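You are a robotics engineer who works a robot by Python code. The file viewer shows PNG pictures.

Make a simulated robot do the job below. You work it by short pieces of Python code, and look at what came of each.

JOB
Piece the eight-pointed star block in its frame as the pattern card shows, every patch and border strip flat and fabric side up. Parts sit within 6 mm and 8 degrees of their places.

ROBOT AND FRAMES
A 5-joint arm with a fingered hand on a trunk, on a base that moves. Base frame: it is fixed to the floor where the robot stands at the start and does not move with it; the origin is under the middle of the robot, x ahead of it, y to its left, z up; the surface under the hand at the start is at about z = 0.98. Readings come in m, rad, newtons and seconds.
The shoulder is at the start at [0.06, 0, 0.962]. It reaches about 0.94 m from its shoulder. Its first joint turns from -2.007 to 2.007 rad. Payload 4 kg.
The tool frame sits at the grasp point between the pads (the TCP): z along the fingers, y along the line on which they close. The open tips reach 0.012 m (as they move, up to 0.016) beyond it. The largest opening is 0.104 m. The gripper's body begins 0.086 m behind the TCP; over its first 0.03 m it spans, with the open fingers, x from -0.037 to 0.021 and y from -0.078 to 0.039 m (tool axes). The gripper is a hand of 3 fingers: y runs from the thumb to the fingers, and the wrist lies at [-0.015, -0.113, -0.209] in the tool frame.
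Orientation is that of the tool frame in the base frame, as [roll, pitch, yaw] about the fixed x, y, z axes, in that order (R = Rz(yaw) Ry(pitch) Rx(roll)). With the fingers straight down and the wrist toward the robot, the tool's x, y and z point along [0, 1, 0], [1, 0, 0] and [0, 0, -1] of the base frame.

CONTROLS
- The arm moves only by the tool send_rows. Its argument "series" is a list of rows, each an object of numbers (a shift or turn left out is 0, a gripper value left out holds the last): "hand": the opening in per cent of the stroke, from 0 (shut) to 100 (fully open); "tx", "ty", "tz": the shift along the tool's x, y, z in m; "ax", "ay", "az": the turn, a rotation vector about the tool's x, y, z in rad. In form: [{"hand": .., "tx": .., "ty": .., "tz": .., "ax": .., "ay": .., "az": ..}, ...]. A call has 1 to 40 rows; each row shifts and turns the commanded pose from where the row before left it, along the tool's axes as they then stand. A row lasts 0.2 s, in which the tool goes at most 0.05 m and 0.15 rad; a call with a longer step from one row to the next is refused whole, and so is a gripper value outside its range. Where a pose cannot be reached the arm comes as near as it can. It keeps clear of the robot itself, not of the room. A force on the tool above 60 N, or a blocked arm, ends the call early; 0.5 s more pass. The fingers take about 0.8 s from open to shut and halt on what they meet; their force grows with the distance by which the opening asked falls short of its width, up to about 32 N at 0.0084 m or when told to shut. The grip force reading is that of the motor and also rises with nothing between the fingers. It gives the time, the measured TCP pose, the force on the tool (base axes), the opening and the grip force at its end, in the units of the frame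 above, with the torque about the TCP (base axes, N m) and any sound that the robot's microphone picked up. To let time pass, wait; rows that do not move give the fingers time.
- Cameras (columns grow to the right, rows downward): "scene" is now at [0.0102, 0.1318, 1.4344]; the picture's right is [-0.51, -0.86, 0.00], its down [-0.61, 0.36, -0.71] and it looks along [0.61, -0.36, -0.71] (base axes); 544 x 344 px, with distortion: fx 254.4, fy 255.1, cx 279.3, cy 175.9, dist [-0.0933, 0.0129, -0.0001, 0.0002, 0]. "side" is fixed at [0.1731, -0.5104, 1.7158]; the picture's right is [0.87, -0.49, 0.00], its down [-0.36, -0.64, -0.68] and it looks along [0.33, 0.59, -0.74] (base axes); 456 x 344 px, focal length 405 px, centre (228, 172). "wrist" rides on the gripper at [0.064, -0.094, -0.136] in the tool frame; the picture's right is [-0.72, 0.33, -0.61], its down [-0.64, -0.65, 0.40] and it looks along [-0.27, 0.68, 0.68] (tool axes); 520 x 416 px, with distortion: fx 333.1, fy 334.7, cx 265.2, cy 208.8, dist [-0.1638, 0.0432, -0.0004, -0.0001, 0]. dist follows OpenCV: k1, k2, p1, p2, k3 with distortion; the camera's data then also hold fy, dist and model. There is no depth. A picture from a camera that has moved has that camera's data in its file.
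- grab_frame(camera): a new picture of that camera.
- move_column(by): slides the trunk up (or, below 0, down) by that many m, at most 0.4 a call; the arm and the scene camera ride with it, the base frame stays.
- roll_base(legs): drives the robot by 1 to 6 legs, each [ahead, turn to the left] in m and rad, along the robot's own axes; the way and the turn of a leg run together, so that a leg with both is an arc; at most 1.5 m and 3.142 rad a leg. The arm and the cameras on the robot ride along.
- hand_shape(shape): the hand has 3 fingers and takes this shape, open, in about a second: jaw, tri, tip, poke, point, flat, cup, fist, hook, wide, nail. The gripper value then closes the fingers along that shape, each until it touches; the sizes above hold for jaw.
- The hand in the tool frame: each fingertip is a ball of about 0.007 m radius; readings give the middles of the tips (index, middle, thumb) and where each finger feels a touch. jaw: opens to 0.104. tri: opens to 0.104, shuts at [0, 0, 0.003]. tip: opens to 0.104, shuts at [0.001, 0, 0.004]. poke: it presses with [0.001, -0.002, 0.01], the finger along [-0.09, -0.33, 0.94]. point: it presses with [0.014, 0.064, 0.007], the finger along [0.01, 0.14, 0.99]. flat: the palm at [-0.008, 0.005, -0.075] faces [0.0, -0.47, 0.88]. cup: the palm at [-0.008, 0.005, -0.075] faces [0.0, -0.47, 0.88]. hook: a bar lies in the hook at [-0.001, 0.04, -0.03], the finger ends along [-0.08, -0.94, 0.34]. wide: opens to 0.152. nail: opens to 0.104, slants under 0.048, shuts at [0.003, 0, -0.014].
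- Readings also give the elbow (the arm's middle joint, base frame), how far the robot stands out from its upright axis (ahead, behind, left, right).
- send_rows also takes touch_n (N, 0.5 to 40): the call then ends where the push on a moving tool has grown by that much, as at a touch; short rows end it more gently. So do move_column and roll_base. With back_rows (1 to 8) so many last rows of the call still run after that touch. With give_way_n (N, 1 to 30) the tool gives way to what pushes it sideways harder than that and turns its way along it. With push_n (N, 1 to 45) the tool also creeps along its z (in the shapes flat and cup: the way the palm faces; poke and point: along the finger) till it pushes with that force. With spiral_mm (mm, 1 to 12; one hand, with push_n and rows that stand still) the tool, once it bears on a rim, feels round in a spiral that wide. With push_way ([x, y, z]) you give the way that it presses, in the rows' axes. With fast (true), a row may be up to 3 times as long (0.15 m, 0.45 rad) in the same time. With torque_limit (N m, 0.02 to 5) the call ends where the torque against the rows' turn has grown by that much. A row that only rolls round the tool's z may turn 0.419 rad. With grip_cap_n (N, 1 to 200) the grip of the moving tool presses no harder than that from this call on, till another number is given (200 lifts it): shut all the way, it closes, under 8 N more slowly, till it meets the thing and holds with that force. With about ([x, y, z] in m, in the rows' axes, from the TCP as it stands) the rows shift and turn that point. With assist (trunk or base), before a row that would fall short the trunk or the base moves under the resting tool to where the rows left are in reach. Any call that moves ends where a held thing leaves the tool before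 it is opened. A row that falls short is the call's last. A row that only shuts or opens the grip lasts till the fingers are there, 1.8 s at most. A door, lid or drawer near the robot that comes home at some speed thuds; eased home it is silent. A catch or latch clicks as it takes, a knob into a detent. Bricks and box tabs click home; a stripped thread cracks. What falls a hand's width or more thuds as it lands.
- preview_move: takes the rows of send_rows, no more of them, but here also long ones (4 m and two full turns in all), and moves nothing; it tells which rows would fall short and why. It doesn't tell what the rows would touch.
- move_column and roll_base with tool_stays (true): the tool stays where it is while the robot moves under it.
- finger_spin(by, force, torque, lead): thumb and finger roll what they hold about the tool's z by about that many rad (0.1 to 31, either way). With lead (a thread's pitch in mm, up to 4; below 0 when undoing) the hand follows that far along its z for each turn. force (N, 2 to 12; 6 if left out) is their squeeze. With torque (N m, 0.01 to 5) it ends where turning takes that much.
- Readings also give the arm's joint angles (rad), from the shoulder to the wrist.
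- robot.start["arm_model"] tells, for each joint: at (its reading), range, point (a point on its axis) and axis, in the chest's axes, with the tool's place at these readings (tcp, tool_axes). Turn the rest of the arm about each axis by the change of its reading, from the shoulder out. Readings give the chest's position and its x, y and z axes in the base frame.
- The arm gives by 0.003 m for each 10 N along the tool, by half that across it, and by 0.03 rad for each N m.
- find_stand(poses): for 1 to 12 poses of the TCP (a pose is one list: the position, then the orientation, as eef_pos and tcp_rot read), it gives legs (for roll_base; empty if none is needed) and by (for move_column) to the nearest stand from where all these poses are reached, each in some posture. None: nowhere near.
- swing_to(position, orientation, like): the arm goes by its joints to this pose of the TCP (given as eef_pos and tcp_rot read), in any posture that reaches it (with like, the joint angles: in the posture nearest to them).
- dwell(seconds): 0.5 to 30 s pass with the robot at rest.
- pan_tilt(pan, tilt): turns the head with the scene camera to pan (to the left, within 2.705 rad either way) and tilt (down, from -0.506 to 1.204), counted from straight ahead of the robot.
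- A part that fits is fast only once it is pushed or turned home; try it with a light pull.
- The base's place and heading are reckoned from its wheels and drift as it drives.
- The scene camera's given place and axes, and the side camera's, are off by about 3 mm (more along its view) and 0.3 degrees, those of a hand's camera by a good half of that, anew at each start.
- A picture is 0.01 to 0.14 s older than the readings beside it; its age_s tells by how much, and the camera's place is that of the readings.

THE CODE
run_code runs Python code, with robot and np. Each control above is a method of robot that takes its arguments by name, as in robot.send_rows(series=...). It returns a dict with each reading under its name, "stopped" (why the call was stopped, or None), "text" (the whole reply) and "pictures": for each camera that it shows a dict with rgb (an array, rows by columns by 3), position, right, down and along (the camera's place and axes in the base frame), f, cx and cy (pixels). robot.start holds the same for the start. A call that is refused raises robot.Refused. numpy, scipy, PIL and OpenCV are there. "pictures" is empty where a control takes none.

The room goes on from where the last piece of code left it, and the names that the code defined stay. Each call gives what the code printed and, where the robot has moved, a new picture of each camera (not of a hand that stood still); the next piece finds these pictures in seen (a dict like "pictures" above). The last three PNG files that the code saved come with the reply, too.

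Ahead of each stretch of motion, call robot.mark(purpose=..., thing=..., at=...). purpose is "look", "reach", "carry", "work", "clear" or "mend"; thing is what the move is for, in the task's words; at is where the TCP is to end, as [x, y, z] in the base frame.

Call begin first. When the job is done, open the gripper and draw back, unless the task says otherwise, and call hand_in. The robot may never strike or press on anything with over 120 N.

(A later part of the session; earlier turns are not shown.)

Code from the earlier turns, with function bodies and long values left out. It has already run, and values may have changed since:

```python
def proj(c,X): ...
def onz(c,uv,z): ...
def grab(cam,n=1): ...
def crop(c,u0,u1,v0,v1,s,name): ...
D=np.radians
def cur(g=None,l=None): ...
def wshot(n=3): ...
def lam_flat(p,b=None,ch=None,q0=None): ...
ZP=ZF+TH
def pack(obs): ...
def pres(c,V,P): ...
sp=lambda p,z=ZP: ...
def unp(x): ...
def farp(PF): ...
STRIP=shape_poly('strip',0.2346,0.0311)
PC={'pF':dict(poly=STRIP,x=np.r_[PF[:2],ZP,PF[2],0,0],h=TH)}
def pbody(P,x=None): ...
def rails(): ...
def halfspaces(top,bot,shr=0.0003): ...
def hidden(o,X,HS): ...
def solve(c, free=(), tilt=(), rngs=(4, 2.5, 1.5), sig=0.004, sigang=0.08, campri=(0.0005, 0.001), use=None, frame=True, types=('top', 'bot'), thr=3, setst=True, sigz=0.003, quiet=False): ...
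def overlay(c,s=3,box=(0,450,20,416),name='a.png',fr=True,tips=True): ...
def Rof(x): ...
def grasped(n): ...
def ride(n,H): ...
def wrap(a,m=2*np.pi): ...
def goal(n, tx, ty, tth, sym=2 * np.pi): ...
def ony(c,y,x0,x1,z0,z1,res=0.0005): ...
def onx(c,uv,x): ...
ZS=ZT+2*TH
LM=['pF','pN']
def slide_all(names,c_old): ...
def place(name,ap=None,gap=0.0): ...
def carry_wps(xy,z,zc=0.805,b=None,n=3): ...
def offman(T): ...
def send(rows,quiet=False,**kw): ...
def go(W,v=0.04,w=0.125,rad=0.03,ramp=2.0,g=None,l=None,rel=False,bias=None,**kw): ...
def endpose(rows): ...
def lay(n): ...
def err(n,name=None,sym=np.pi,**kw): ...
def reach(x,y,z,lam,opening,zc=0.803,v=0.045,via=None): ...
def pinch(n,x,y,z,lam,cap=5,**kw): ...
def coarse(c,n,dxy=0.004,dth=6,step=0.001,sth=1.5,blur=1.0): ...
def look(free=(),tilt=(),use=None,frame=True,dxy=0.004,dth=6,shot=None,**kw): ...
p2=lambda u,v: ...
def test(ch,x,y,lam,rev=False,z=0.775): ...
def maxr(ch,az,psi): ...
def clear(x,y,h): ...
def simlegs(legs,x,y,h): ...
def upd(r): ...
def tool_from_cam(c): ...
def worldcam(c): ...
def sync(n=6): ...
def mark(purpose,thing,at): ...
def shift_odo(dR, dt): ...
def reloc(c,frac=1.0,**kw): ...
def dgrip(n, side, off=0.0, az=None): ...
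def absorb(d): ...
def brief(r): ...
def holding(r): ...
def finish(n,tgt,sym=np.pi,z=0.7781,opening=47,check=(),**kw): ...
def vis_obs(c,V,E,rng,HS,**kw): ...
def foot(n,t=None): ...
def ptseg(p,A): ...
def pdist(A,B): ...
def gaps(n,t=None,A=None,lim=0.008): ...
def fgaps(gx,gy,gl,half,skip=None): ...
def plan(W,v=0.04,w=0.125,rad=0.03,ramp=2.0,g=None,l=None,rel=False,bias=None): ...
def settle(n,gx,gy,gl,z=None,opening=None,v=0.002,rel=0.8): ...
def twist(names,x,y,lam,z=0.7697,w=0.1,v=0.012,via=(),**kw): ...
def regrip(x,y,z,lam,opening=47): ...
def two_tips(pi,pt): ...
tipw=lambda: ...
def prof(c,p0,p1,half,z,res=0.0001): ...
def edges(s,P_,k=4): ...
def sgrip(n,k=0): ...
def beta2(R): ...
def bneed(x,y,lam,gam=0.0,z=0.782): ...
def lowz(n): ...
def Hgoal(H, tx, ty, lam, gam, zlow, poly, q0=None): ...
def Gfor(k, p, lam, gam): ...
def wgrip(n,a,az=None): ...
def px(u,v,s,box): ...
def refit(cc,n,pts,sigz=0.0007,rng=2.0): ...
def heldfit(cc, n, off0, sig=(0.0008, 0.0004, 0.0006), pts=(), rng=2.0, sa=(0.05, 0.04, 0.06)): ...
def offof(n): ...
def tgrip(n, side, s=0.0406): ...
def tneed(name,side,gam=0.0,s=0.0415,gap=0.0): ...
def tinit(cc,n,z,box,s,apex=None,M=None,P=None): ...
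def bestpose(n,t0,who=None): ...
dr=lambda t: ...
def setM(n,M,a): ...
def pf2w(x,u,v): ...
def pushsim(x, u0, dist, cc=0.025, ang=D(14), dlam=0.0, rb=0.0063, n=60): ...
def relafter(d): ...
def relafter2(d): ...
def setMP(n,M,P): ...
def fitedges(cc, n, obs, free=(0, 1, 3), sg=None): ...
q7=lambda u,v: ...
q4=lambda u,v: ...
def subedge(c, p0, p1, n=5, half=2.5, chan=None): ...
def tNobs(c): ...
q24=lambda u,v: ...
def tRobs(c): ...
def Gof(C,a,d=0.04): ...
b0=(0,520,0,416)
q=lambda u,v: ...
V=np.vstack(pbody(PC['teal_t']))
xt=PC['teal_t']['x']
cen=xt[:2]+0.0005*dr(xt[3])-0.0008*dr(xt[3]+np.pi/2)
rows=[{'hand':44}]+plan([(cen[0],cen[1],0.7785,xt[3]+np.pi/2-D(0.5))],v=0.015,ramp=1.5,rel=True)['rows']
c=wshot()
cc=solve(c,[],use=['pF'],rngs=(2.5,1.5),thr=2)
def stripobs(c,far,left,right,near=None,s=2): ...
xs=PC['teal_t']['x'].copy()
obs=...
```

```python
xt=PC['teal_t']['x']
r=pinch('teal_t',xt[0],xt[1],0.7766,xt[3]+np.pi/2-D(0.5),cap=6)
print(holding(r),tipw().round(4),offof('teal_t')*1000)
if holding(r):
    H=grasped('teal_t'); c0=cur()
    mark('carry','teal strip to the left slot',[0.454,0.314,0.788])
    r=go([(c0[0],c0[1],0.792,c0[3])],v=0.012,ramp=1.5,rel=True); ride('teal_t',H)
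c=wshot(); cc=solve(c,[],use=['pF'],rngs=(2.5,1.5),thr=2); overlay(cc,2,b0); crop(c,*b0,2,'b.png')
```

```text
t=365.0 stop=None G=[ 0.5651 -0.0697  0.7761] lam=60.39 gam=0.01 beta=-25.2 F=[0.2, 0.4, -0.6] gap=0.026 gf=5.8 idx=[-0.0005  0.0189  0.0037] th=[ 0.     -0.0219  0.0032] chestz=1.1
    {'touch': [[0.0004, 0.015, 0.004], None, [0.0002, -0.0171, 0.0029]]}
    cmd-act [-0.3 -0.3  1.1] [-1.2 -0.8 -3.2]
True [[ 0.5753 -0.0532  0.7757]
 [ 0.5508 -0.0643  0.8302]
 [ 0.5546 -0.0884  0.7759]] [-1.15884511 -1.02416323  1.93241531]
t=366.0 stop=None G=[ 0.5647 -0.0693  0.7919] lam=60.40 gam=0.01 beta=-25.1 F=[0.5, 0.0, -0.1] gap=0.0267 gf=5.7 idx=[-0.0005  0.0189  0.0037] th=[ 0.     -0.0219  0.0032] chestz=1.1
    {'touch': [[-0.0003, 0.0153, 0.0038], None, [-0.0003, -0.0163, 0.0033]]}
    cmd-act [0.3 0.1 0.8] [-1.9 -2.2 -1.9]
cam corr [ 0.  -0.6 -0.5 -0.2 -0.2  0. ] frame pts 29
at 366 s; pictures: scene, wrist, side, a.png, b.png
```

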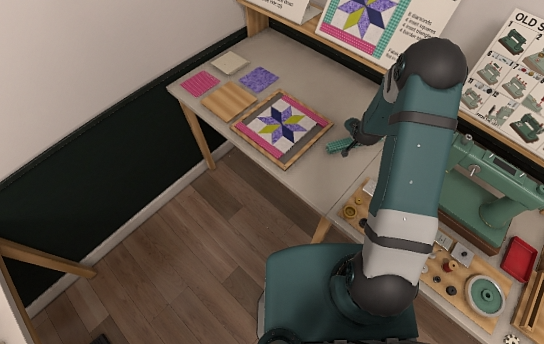

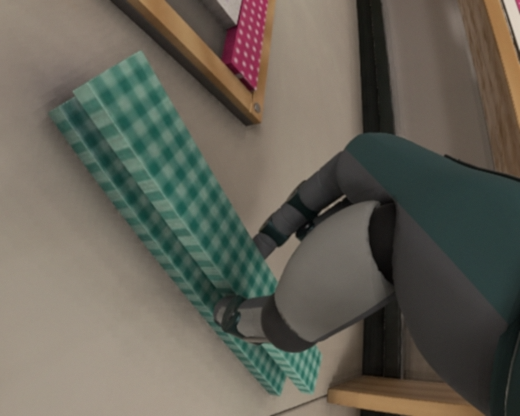

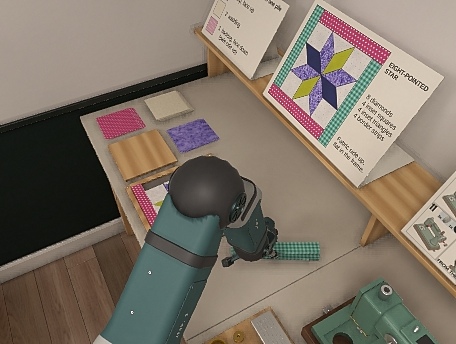

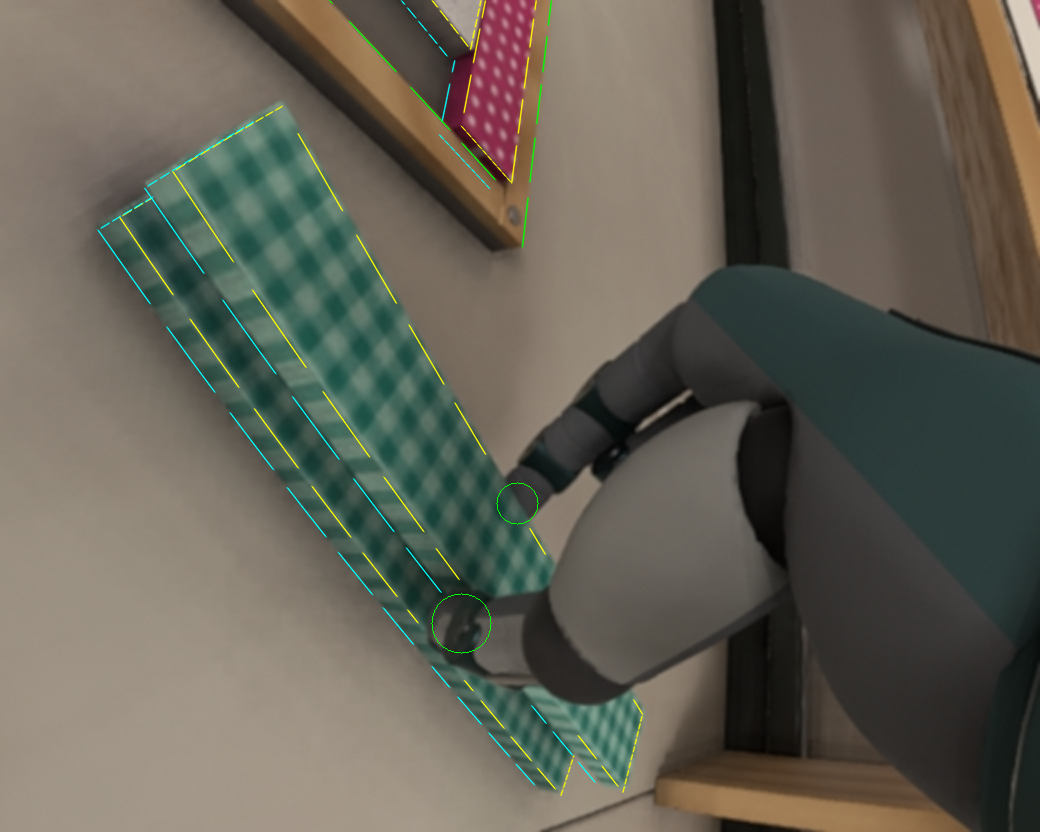

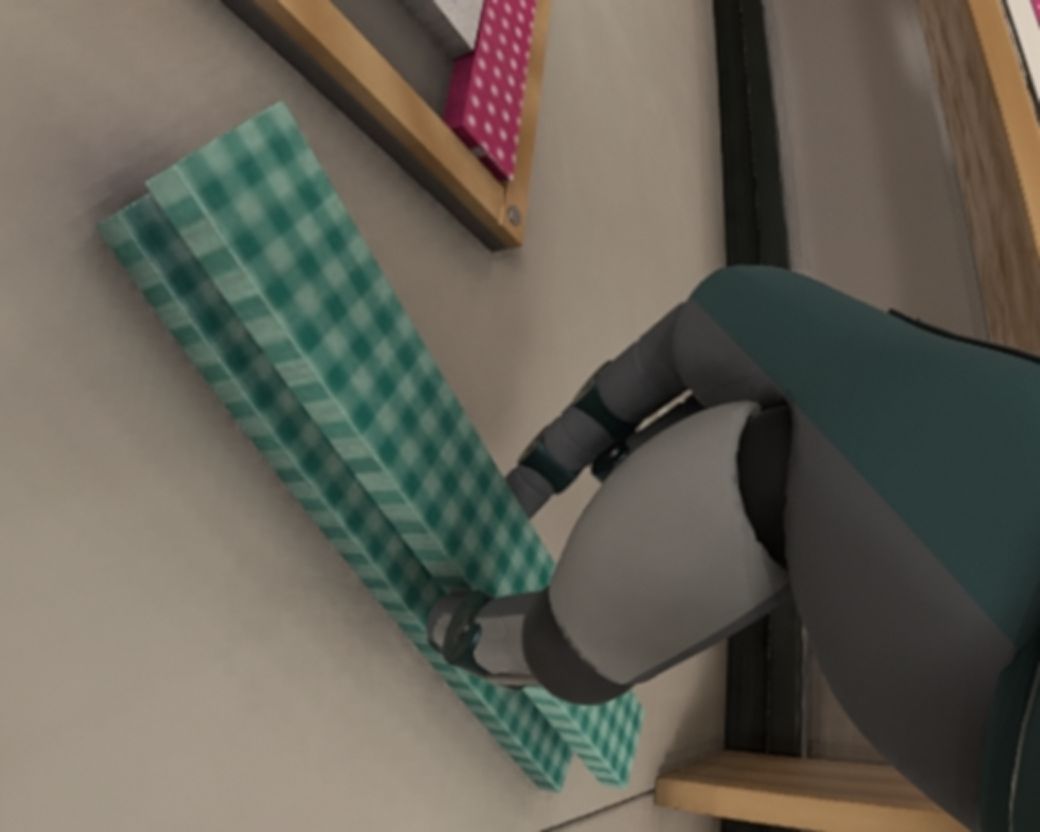

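```python
PC['cL']=PC.pop('teal_t'); PC['cR']=PC.pop('teal_l')
g=goal('cL',0.4545,0.3138,D(-0.14)); print(g,np.degrees(g[2]),np.degrees(lam_flat(g[:2])))
W=carry_wps(g[:2],0.797,zc=0.808,n=3); W[-1]=(g[0],g[1],0.797,g[2])
r=go(W,v=0.036,rad=0.012)
ride('cL',H)
c=wshot(); cc=solve(c,[],use=LM,rngs=(2.5,1.5),thr=2,campri=(0.001,0.001)); ride('cL',H)
print(pbody(PC['cL'])[1].round(4).tolist())
overlay(cc,2,b0); crop(c,*b0,2,'b.png')
```

```text
(np.float64(0.4536472536604602), np.float64(0.31431688188990864), np.float64(1.561340690702867)) 89.45823195931513 90.96910804718192
t=369.2 stop=None G=[0.4516 0.3148 0.7977] lam=89.54 gam=0.05 beta=-23.5 F=[0.0, 0.3, -0.2] gap=0.0267 gf=5.8 idx=[-0.0005  0.0189  0.0037] th=[ 0.     -0.0219  0.0032] chestz=1.1
    {'touch': [[0.0004, 0.0145, 0.0043], None, [-0.0001, -0.017, 0.0029]]}
    cmd-act [ 2.2  0.7 -0.3] [-0.8 -1.5 -1.3]
cam corr [ 0.7 -0.8  0.1 -0.3  0.3  0.1] frame pts 14
[[0.5705, 0.3284, 0.7872], [0.336, 0.3286, 0.7941], [0.3359, 0.2975, 0.7941], [0.5704, 0.2973, 0.7872]]
at 369 s; pictures: scene, wrist, side, a.png, b.png
```

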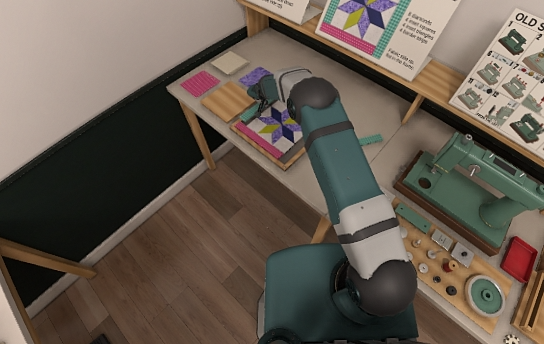

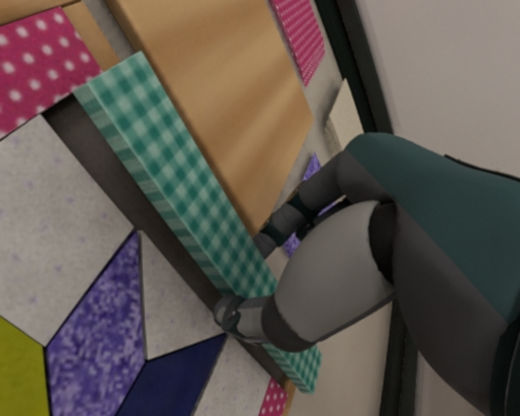

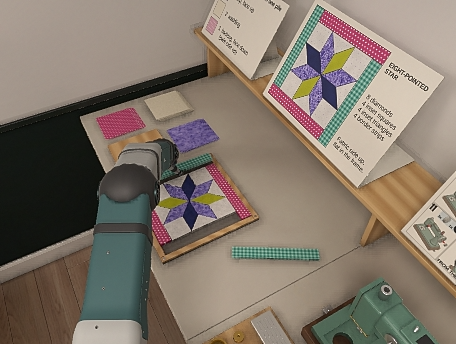

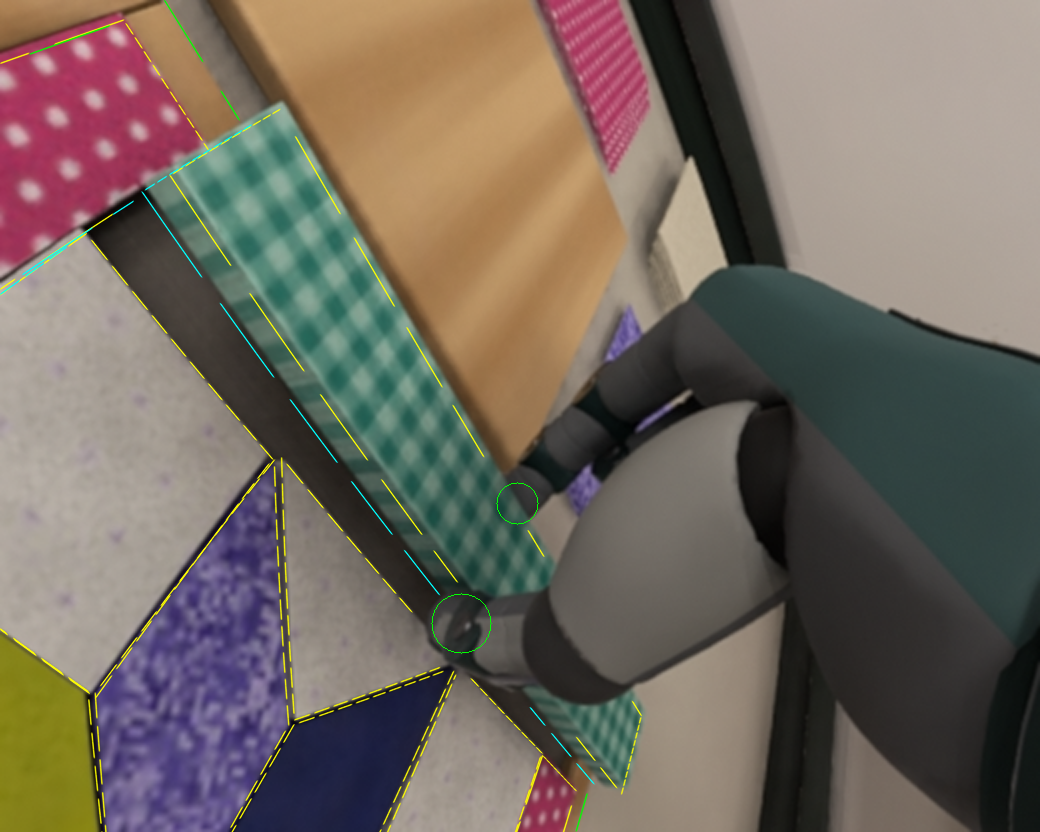

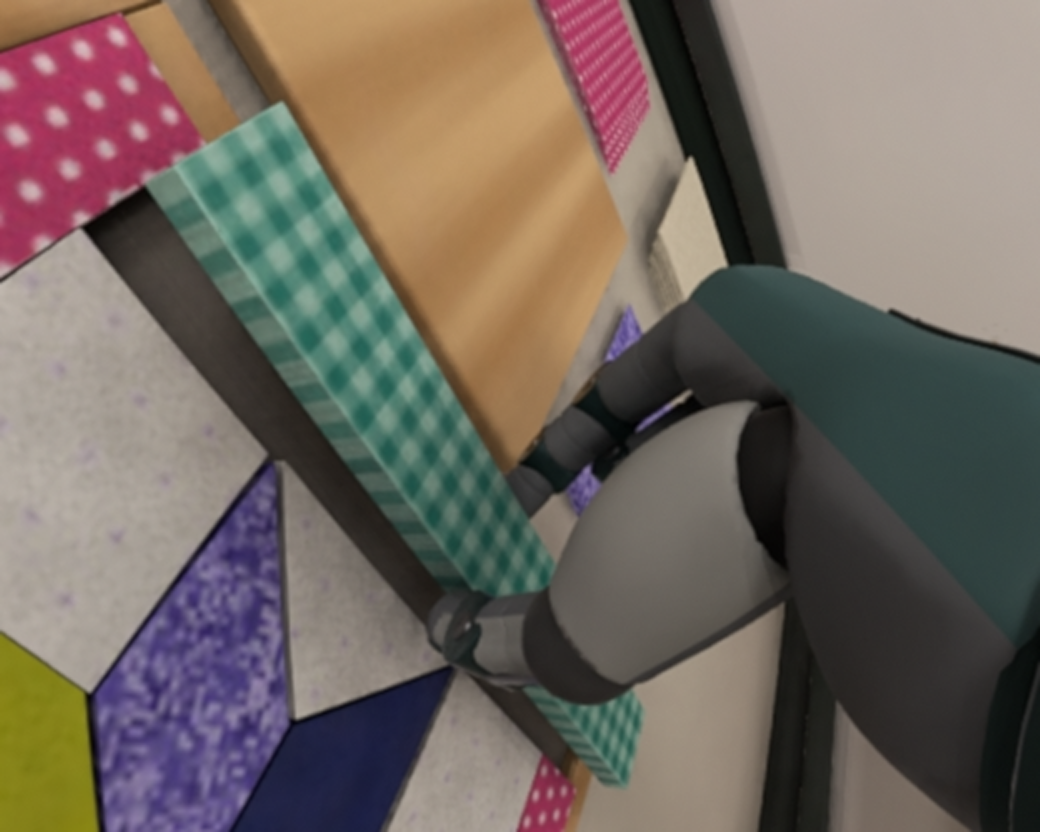

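```python
cc=solve(cc,[],use=LM,rngs=(4,2.5,1.5),thr=2,campri=(0.002,0.002)); ride('cL',H)
q=lambda u,v:px(u,v,2,b0)
def cobs(c):
    o=[(1,0,u) for u in subedge(c,q(300,137),q(490,455),7,2.5)]+[(1,0,u) for u in subedge(c,q(535,528),q(548,552),2,2)]
    o+=[(1,2,u) for u in subedge(c,q(190,159),q(270,108),4,2.5)]+[(0,3,u) for u in subedge(c,q(641,722),q(630,772),3,2)]
    o+=[(7,6,u) for u in subedge(c,q(165,215),q(425,570),7,2.5)]+[(7,6,u) for u in subedge(c,q(545,722),q(565,745),2,2)]+[(6,2,u) for u in subedge(c,q(155,179),q(168,171),2,2)]+[(7,3,q(612,785))]
    return o
ob=cobs(c)
fitedges(cc,'cL',ob,free=range(6),sg=[0.002,0.001,0.001,0.02,0.02,0.02]); print((offof('cL')*1000).round(1)); print(pbody(PC['cL'])[1].round(4).tolist())
overlay(cc,5,(0,200,0,160)); overlay(cc,7,(200,340,280,416),name='b.png')
```

```text
cam corr [ 0.5 -0.4 -0.   0.9  1.3 -0.5] frame pts 13
cL [0.4528 0.3139 0.8006] [0.3  1.1  1.93] res [ 0.   0.2  0.2 -0.2 -0.1 -0.1 -0.  -0.3 -0.2  0.4 -0.2 -0.3 -0.1  0.4
  0.  -0.1  0.   0.1 -0.  -0.1 -0.1 -0.1 -0.  -0.1  0.2  0.2 -0.3  0.1] sd [0.  0.2 0.3 2.2 9.  2.4]
[-0.   0.3  2.8]
[[0.5696, 0.3303, 0.788], [0.3352, 0.329, 0.7958], [0.3353, 0.2979, 0.7952], [0.5698, 0.2992, 0.7874]]
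at 369 s; pictures: a.png, b.png
```

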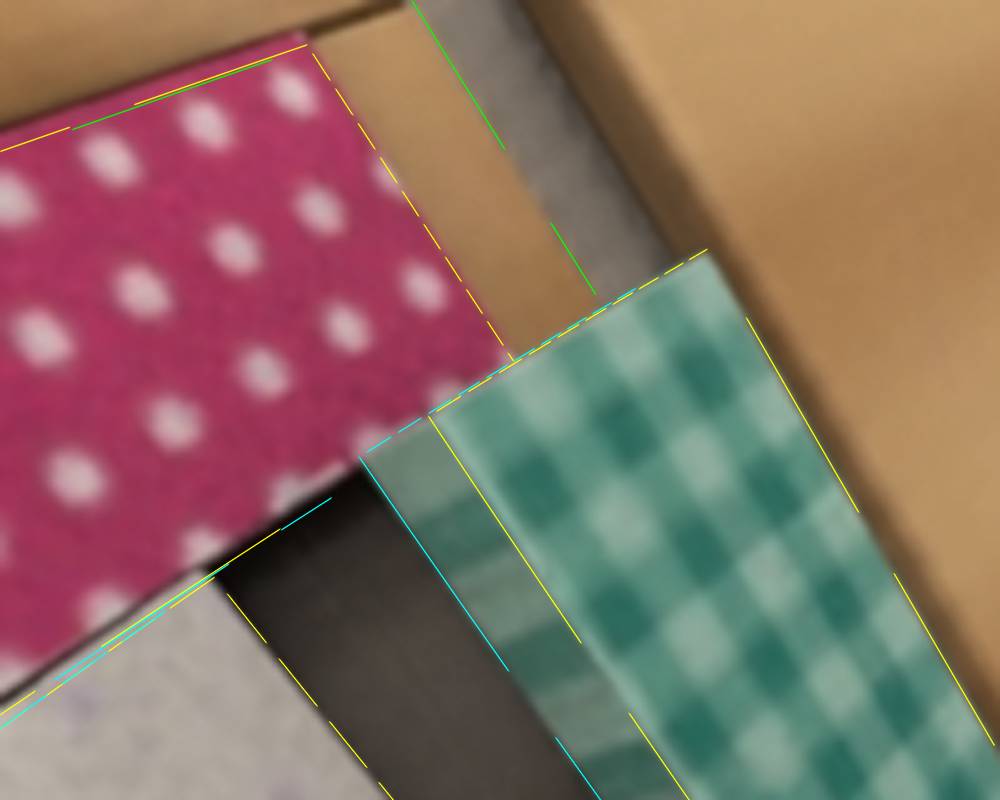

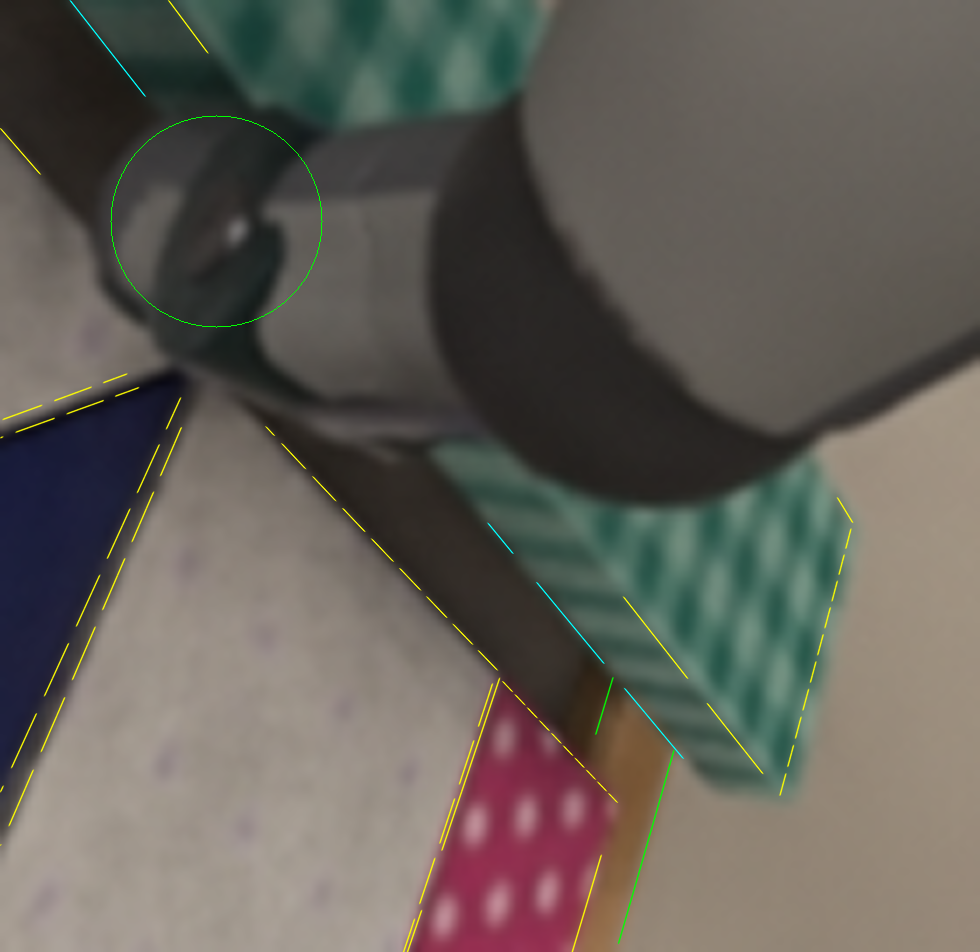

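```python
PC['pN']['x'][0]-=0.0006
x_=PC['cL']['x']; x_[3]=D(0.15); x_[4]=D(0.6)
H=grasped('cL')
lam=cur()[3]+D(-0.1-0.15)
g,bot=Hgoal(H,0.4541,0.3137,lam,0.0,0.7785,STRIP); print(g.round(4),bot.round(4).tolist())
r=go([(g[0],g[1],g[2]+0.003,lam),(g[0],g[1],max(g[2],0.7885),lam)],v=0.006,ramp=1.5,rad=0.002,rel=1.0)
c=wshot(); ride('cL',H); cc=solve(c,[],use=LM,rngs=(2.5,1.5),thr=2,campri=(0.001,0.001)); ride('cL',H)
print(pbody(PC['cL'])[1].round(4).tolist(),tipw().round(4))
overlay(cc,5,(0,200,0,160)); overlay(cc,7,(200,340,280,416),name='b.png')
```

```text
[0.4544 0.3133 0.7886] [[0.5714, 0.3291, 0.7788], [0.3369, 0.3294, 0.7863], [0.3368, 0.2983, 0.7861], [0.5713, 0.298, 0.7785]]
t=370.2 stop=None G=[0.4549 0.3154 0.788 ] lam=89.52 gam=-0.02 beta=-23.7 F=[0.2, 0.5, 0.0] gap=0.0267 gf=6.1 idx=[-0.0005  0.0189  0.0037] th=[ 0.     -0.0219  0.0032] chestz=1.1
    {'touch': [[0.0, 0.0144, 0.0032], None, [0.0, -0.0167, 0.0028]]}
    cmd-act [ 0.5 -0.2  0.2] [-1.  -0.5 -5.4]
cam corr [ 0.5 -0.8 -0.1  0.   0.5 -0.3] frame pts 11
[[0.5724, 0.3308, 0.7784], [0.3379, 0.3302, 0.7854], [0.338, 0.2991, 0.7852], [0.5725, 0.2997, 0.7781]] [[0.4563 0.3339 0.7875]
 [0.4392 0.3126 0.8492]
 [0.4553 0.2931 0.7878]]
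at 370 s; pictures: scene, wrist, side, a.png, b.png
```

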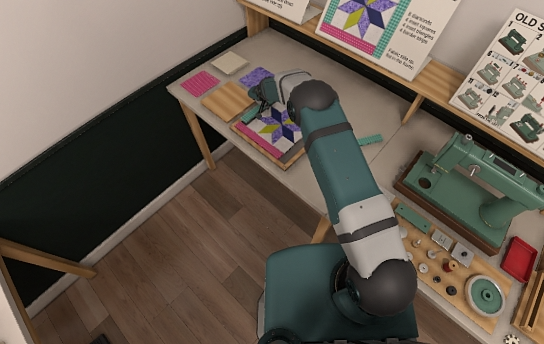

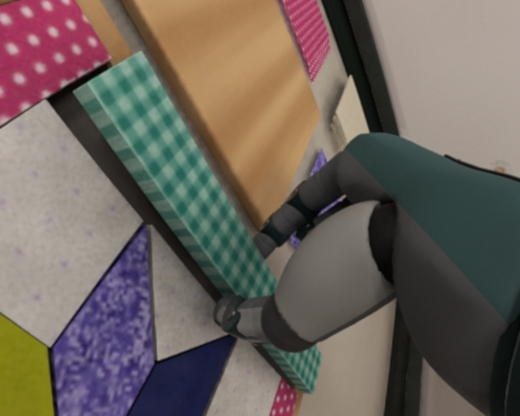

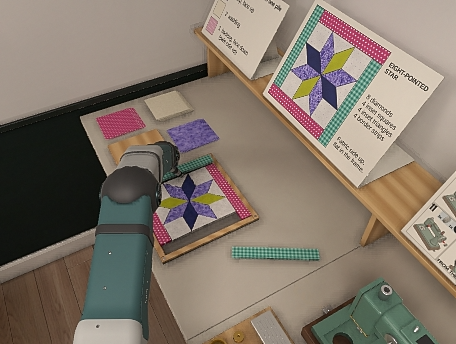

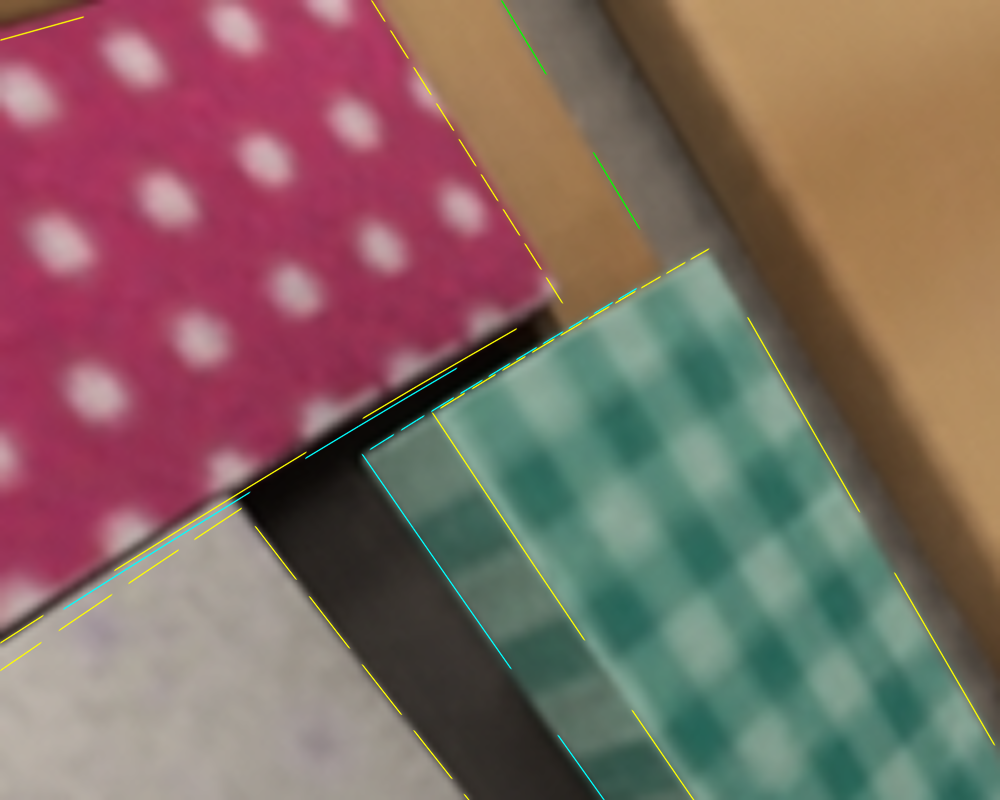

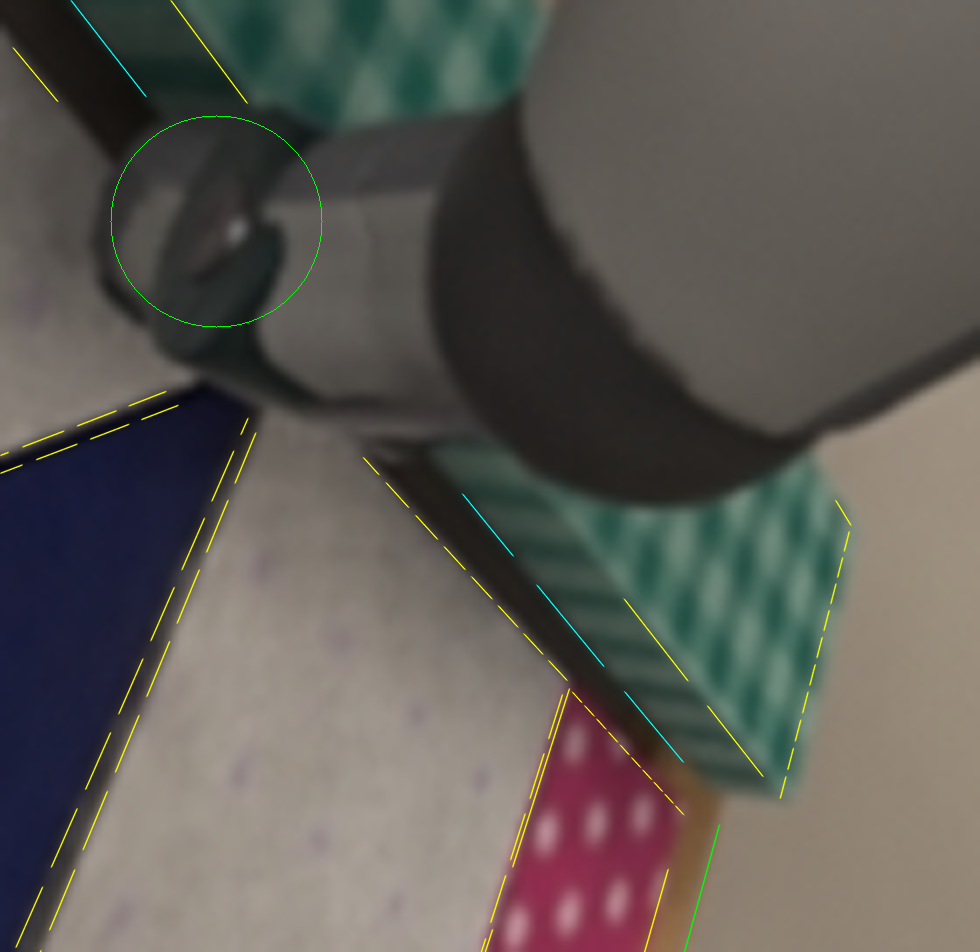

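```python
def endgap(c,cc,p0,p1):
    pts=subedge(c,p0,p1,5,2.0); return onz(cc,pts,ZP)[:,:2].round(4).tolist()
q5=lambda u,v:px(u,v,5,(0,200,0,160))
print('pN face',endgap(c,cc,q5(270,473),q5(530,312)), 'cam',cc['position'].round(3))
c0=cur()
r=go([(c0[0]-0.0019,c0[1]-0.0013,0.7880,c0[3]-D(0.25))],v=0.004,ramp=1,rel=1.0)
c=wshot(); ride('cL',H); cc=solve(c,[],use=LM,rngs=(2.5,1.5),thr=2,campri=(0.001,0.001)); ride('cL',H)
print(pbody(PC['cL'])[1].round(4).tolist(),tipw().round(4))
overlay(cc,5,(0,200,0,160)); overlay(cc,7,(200,340,280,416),name='b.png')
```

```text
pN face [[0.3353, 0.2977], [0.3351, 0.3042], [0.3351, 0.3112], [0.3354, 0.3187], [0.3352, 0.3269]] cam [0.34  0.222 0.891]
t=371.0 stop=None G=[0.453  0.3135 0.7872] lam=89.09 gam=0.36 beta=-23.4 F=[0.2, -0.2, 0.2] gap=0.0277 gf=6.2 idx=[-0.0005  0.0189  0.0037] th=[ 0.0006 -0.0225  0.0033] chestz=1.1
    {'touch': [[-0.0002, 0.0148, 0.0037], None, [0.0002, -0.0181, 0.0039]]}
    cmd-act [0.6 0.4 1.1] [-7.3 -1.6 -2.3]
cam corr [-0.  -1.   1.1 -0.4 -0.5  0.5] frame pts 11
[[0.57, 0.328, 0.7784], [0.3355, 0.3289, 0.7863], [0.3354, 0.2978, 0.7858], [0.5698, 0.2969, 0.7779]] [[0.454  0.3318 0.7879]
 [0.4369 0.3102 0.8496]
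 [0.4522 0.2904 0.7876]]
at 371 s; pictures: scene, wrist, side, a.png, b.png
```

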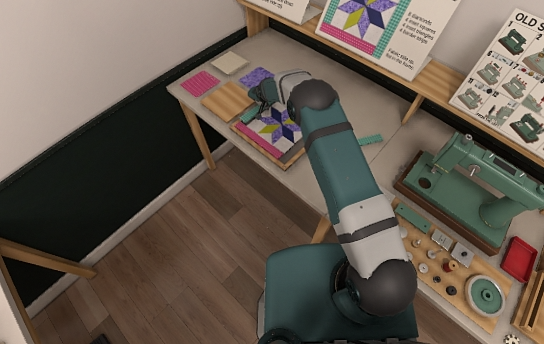

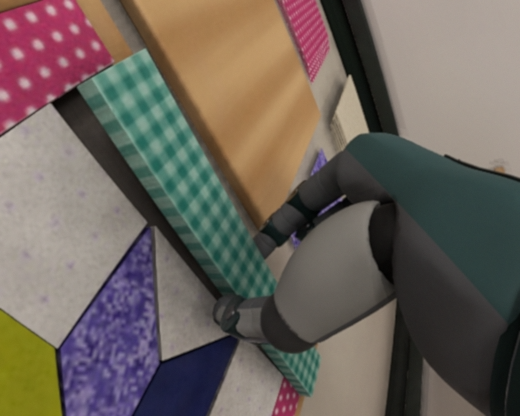

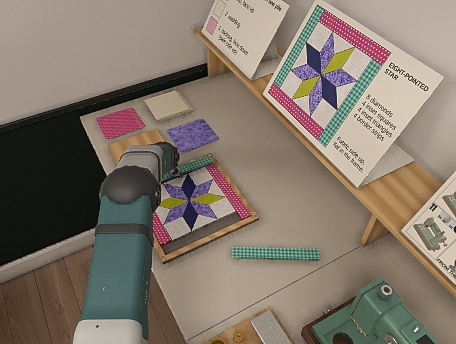

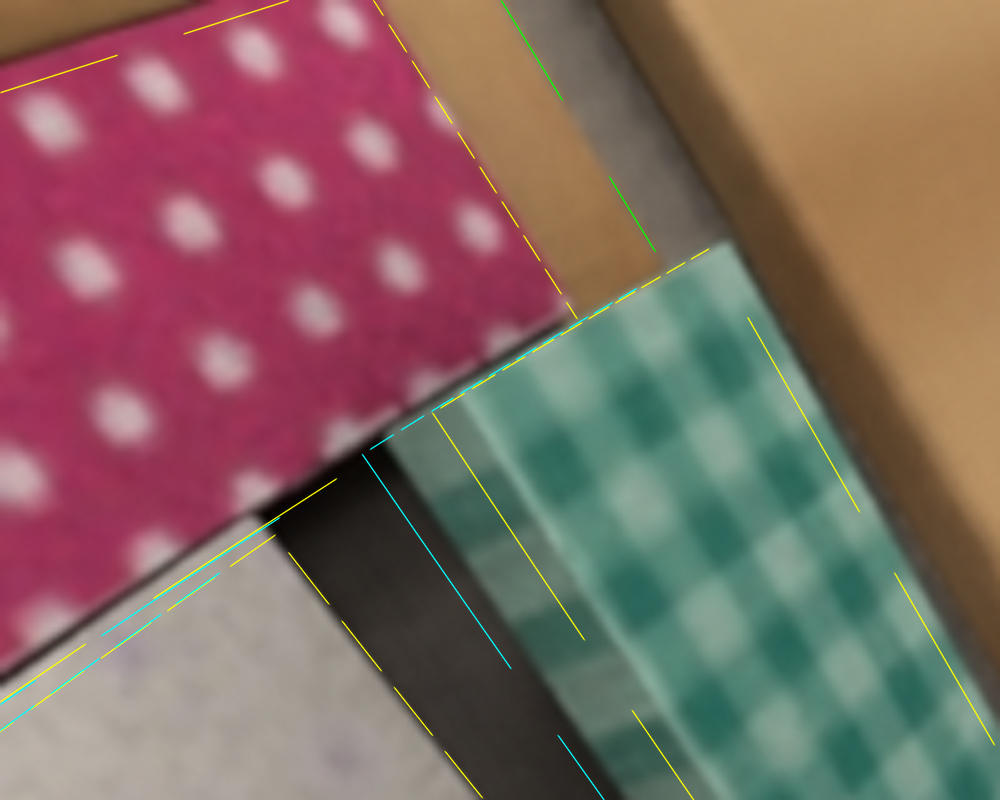

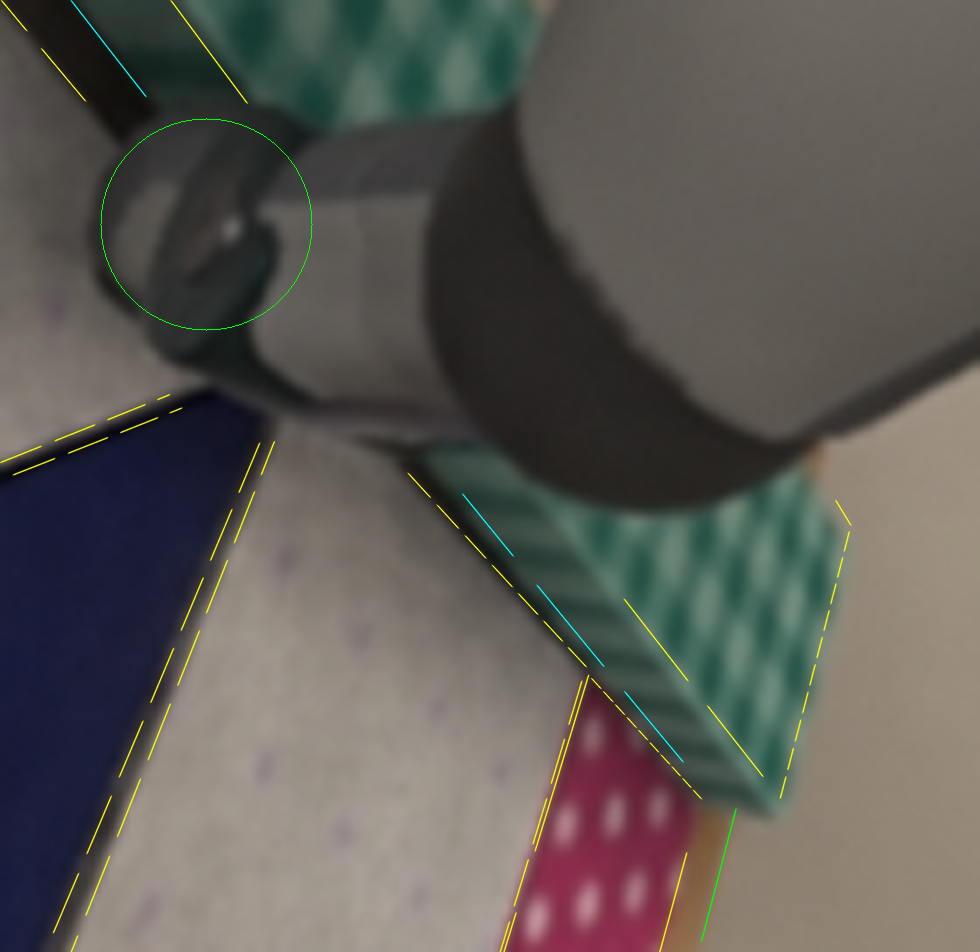

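```python
q7b=lambda u,v:px(u,v,7,(200,340,280,416))
def cobs2(c,dn=0):
    o=[(1,0,u) for u in subedge(c,q5(760,295),q5(985,700),4,3)]+[(1,0,u) for u in subedge(c,q(440,365),q(495,455),3,3.5)]+[(1,0,u) for u in subedge(c,q(535,528),q(548,552),2,2.5)]+[(1,0,u) for u in subedge(c,q7b(818,490),q7b(835,515),2,2)]
    o+=[(1,2,u) for u in subedge(c,q5(600,308),q5(700,255),3,2.5)]+[(0,3,u) for u in subedge(c,q7b(842,580),q7b(795,760),3,1.5)]
    o+=[(7,6,u) for u in subedge(c,q5(420,490),q5(610,770),3,2.5)]+[(7,6,u) for u in subedge(c,q(290,385),q(425,565),4,3)]+[(7,6,u) for u in subedge(c,q7b(450,495),q7b(560,625),3,1.5)]+[(7,3,q7b(740,812))]
    o+=[(2,3,q5(465,400)),(2,3,q5(720,790)),(2,3,q7b(580,555)),(2,3,q7b(770,800))]
    return o
fitedges(cc,'cL',cobs2(c),free=range(6),sg=[0.002,0.001,0.001,0.02,0.03,0.03]); print((offof('cL')*1000).round(1)); print(pbody(PC['cL'])[1].round(4).tolist())
xA=PC['cL']['x'].copy()
overlay(cc,5,(0,200,0,160)); overlay(cc,7,(200,340,280,416),name='b.png')
s2=grab('side',6); crop(s2,165,235,140,190,14,'c.png')
```

```text
cL [0.4528 0.3121 0.7921] [-0.83 -0.57  2.56] res [ 0.3  0.3  0.1 -0.  -0.1 -0.4 -0.  -0.5 -0.3 -0.1 -0.6  0.3 -0.1 -0.3
 -0.   0.3  0.5 -0.2  0.1 -0.2 -0.2 -0.3 -0.3 -0.2  0.1 -0.  -0.9  0.4
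 -0.2 -0.9  0.2 -0.7] sd [0.1 0.2 0.2 1.9 5.  2. ]
[ 0.2 -0.4  3.8]
[[0.5698, 0.3258, 0.7777], [0.3354, 0.3293, 0.7881], [0.335, 0.2982, 0.7885], [0.5693, 0.2947, 0.778]]
at 371 s; pictures: a.png, b.png, c.png
```

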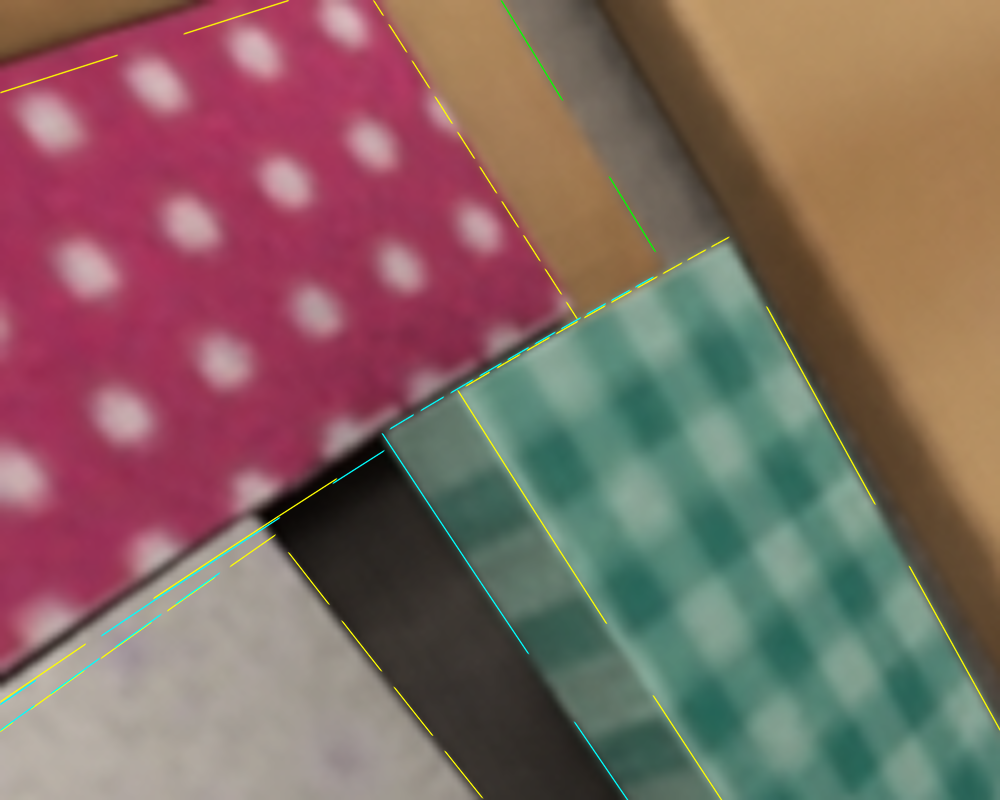

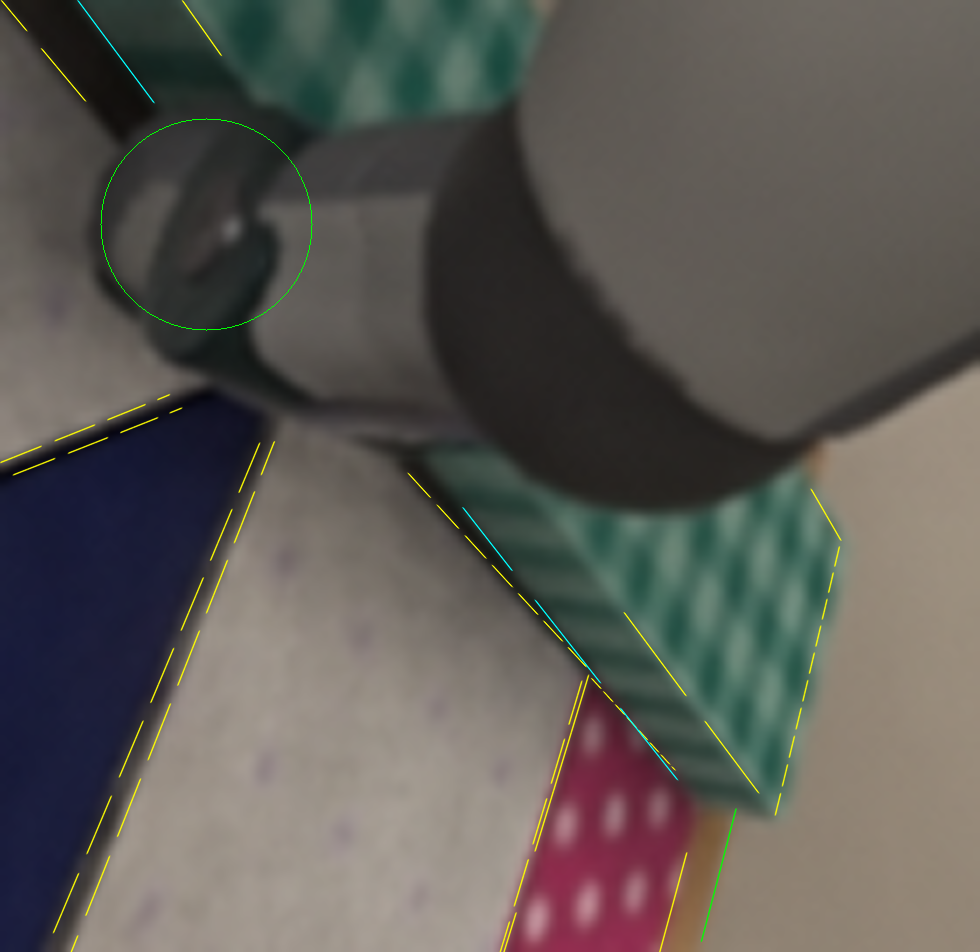

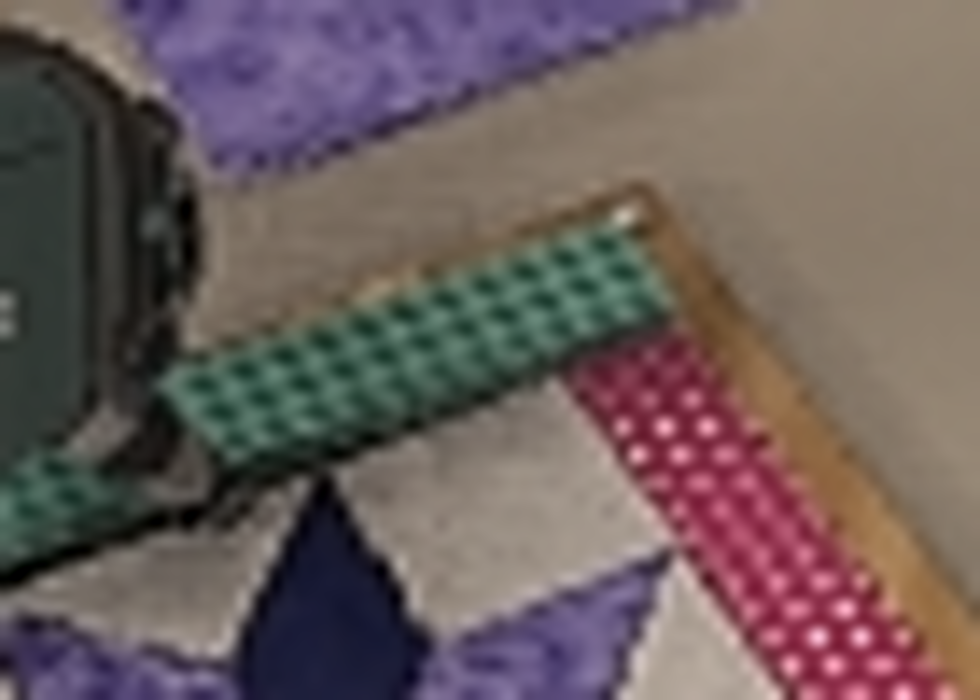

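```python
H=grasped('cL'); c0=cur()
r=go([(c0[0]+0.0009,c0[1]+0.0012,c0[2]+0.0006,c0[3]+D(0.55),None,c0[4])],v=0.004,ramp=1,rel=1.0)
c=wshot(); ride('cL',H); cc=solve(c,[],use=LM,rngs=(2.5,1.5),thr=2,campri=(0.001,0.001)); ride('cL',H)
print(pbody(PC['cL'])[1].round(4).tolist(),tipw().round(4))
overlay(cc,5,(0,200,0,160)); overlay(cc,7,(200,340,280,416),name='b.png')
```

```text
t=371.3 stop=None G=[0.453  0.3135 0.7879] lam=89.52 gam=-0.04 beta=-23.7 F=[-0.6, 0.4, 0.2] gap=0.0278 gf=5.9 idx=[-0.0005  0.0189  0.0037] th=[ 0.0006 -0.0225  0.0033] chestz=1.1
    {'touch': [[-0.0004, 0.0148, 0.0034], None, [0.0008, -0.017, 0.003]]}
    cmd-act [1.4 1.6 1. ] [-0.3 -8.3 -0.1]
cam corr [ 0.4 -0.1  0.   0.2  1.1 -0.8] frame pts 9
[[0.5702, 0.3275, 0.7775], [0.3358, 0.3296, 0.7873], [0.3356, 0.2985, 0.7879], [0.57, 0.2964, 0.778]] [[0.4544 0.3328 0.7874]
 [0.4373 0.3115 0.8491]
 [0.4528 0.2914 0.7874]]
at 371 s; pictures: scene, wrist, side, a.png, b.png
```

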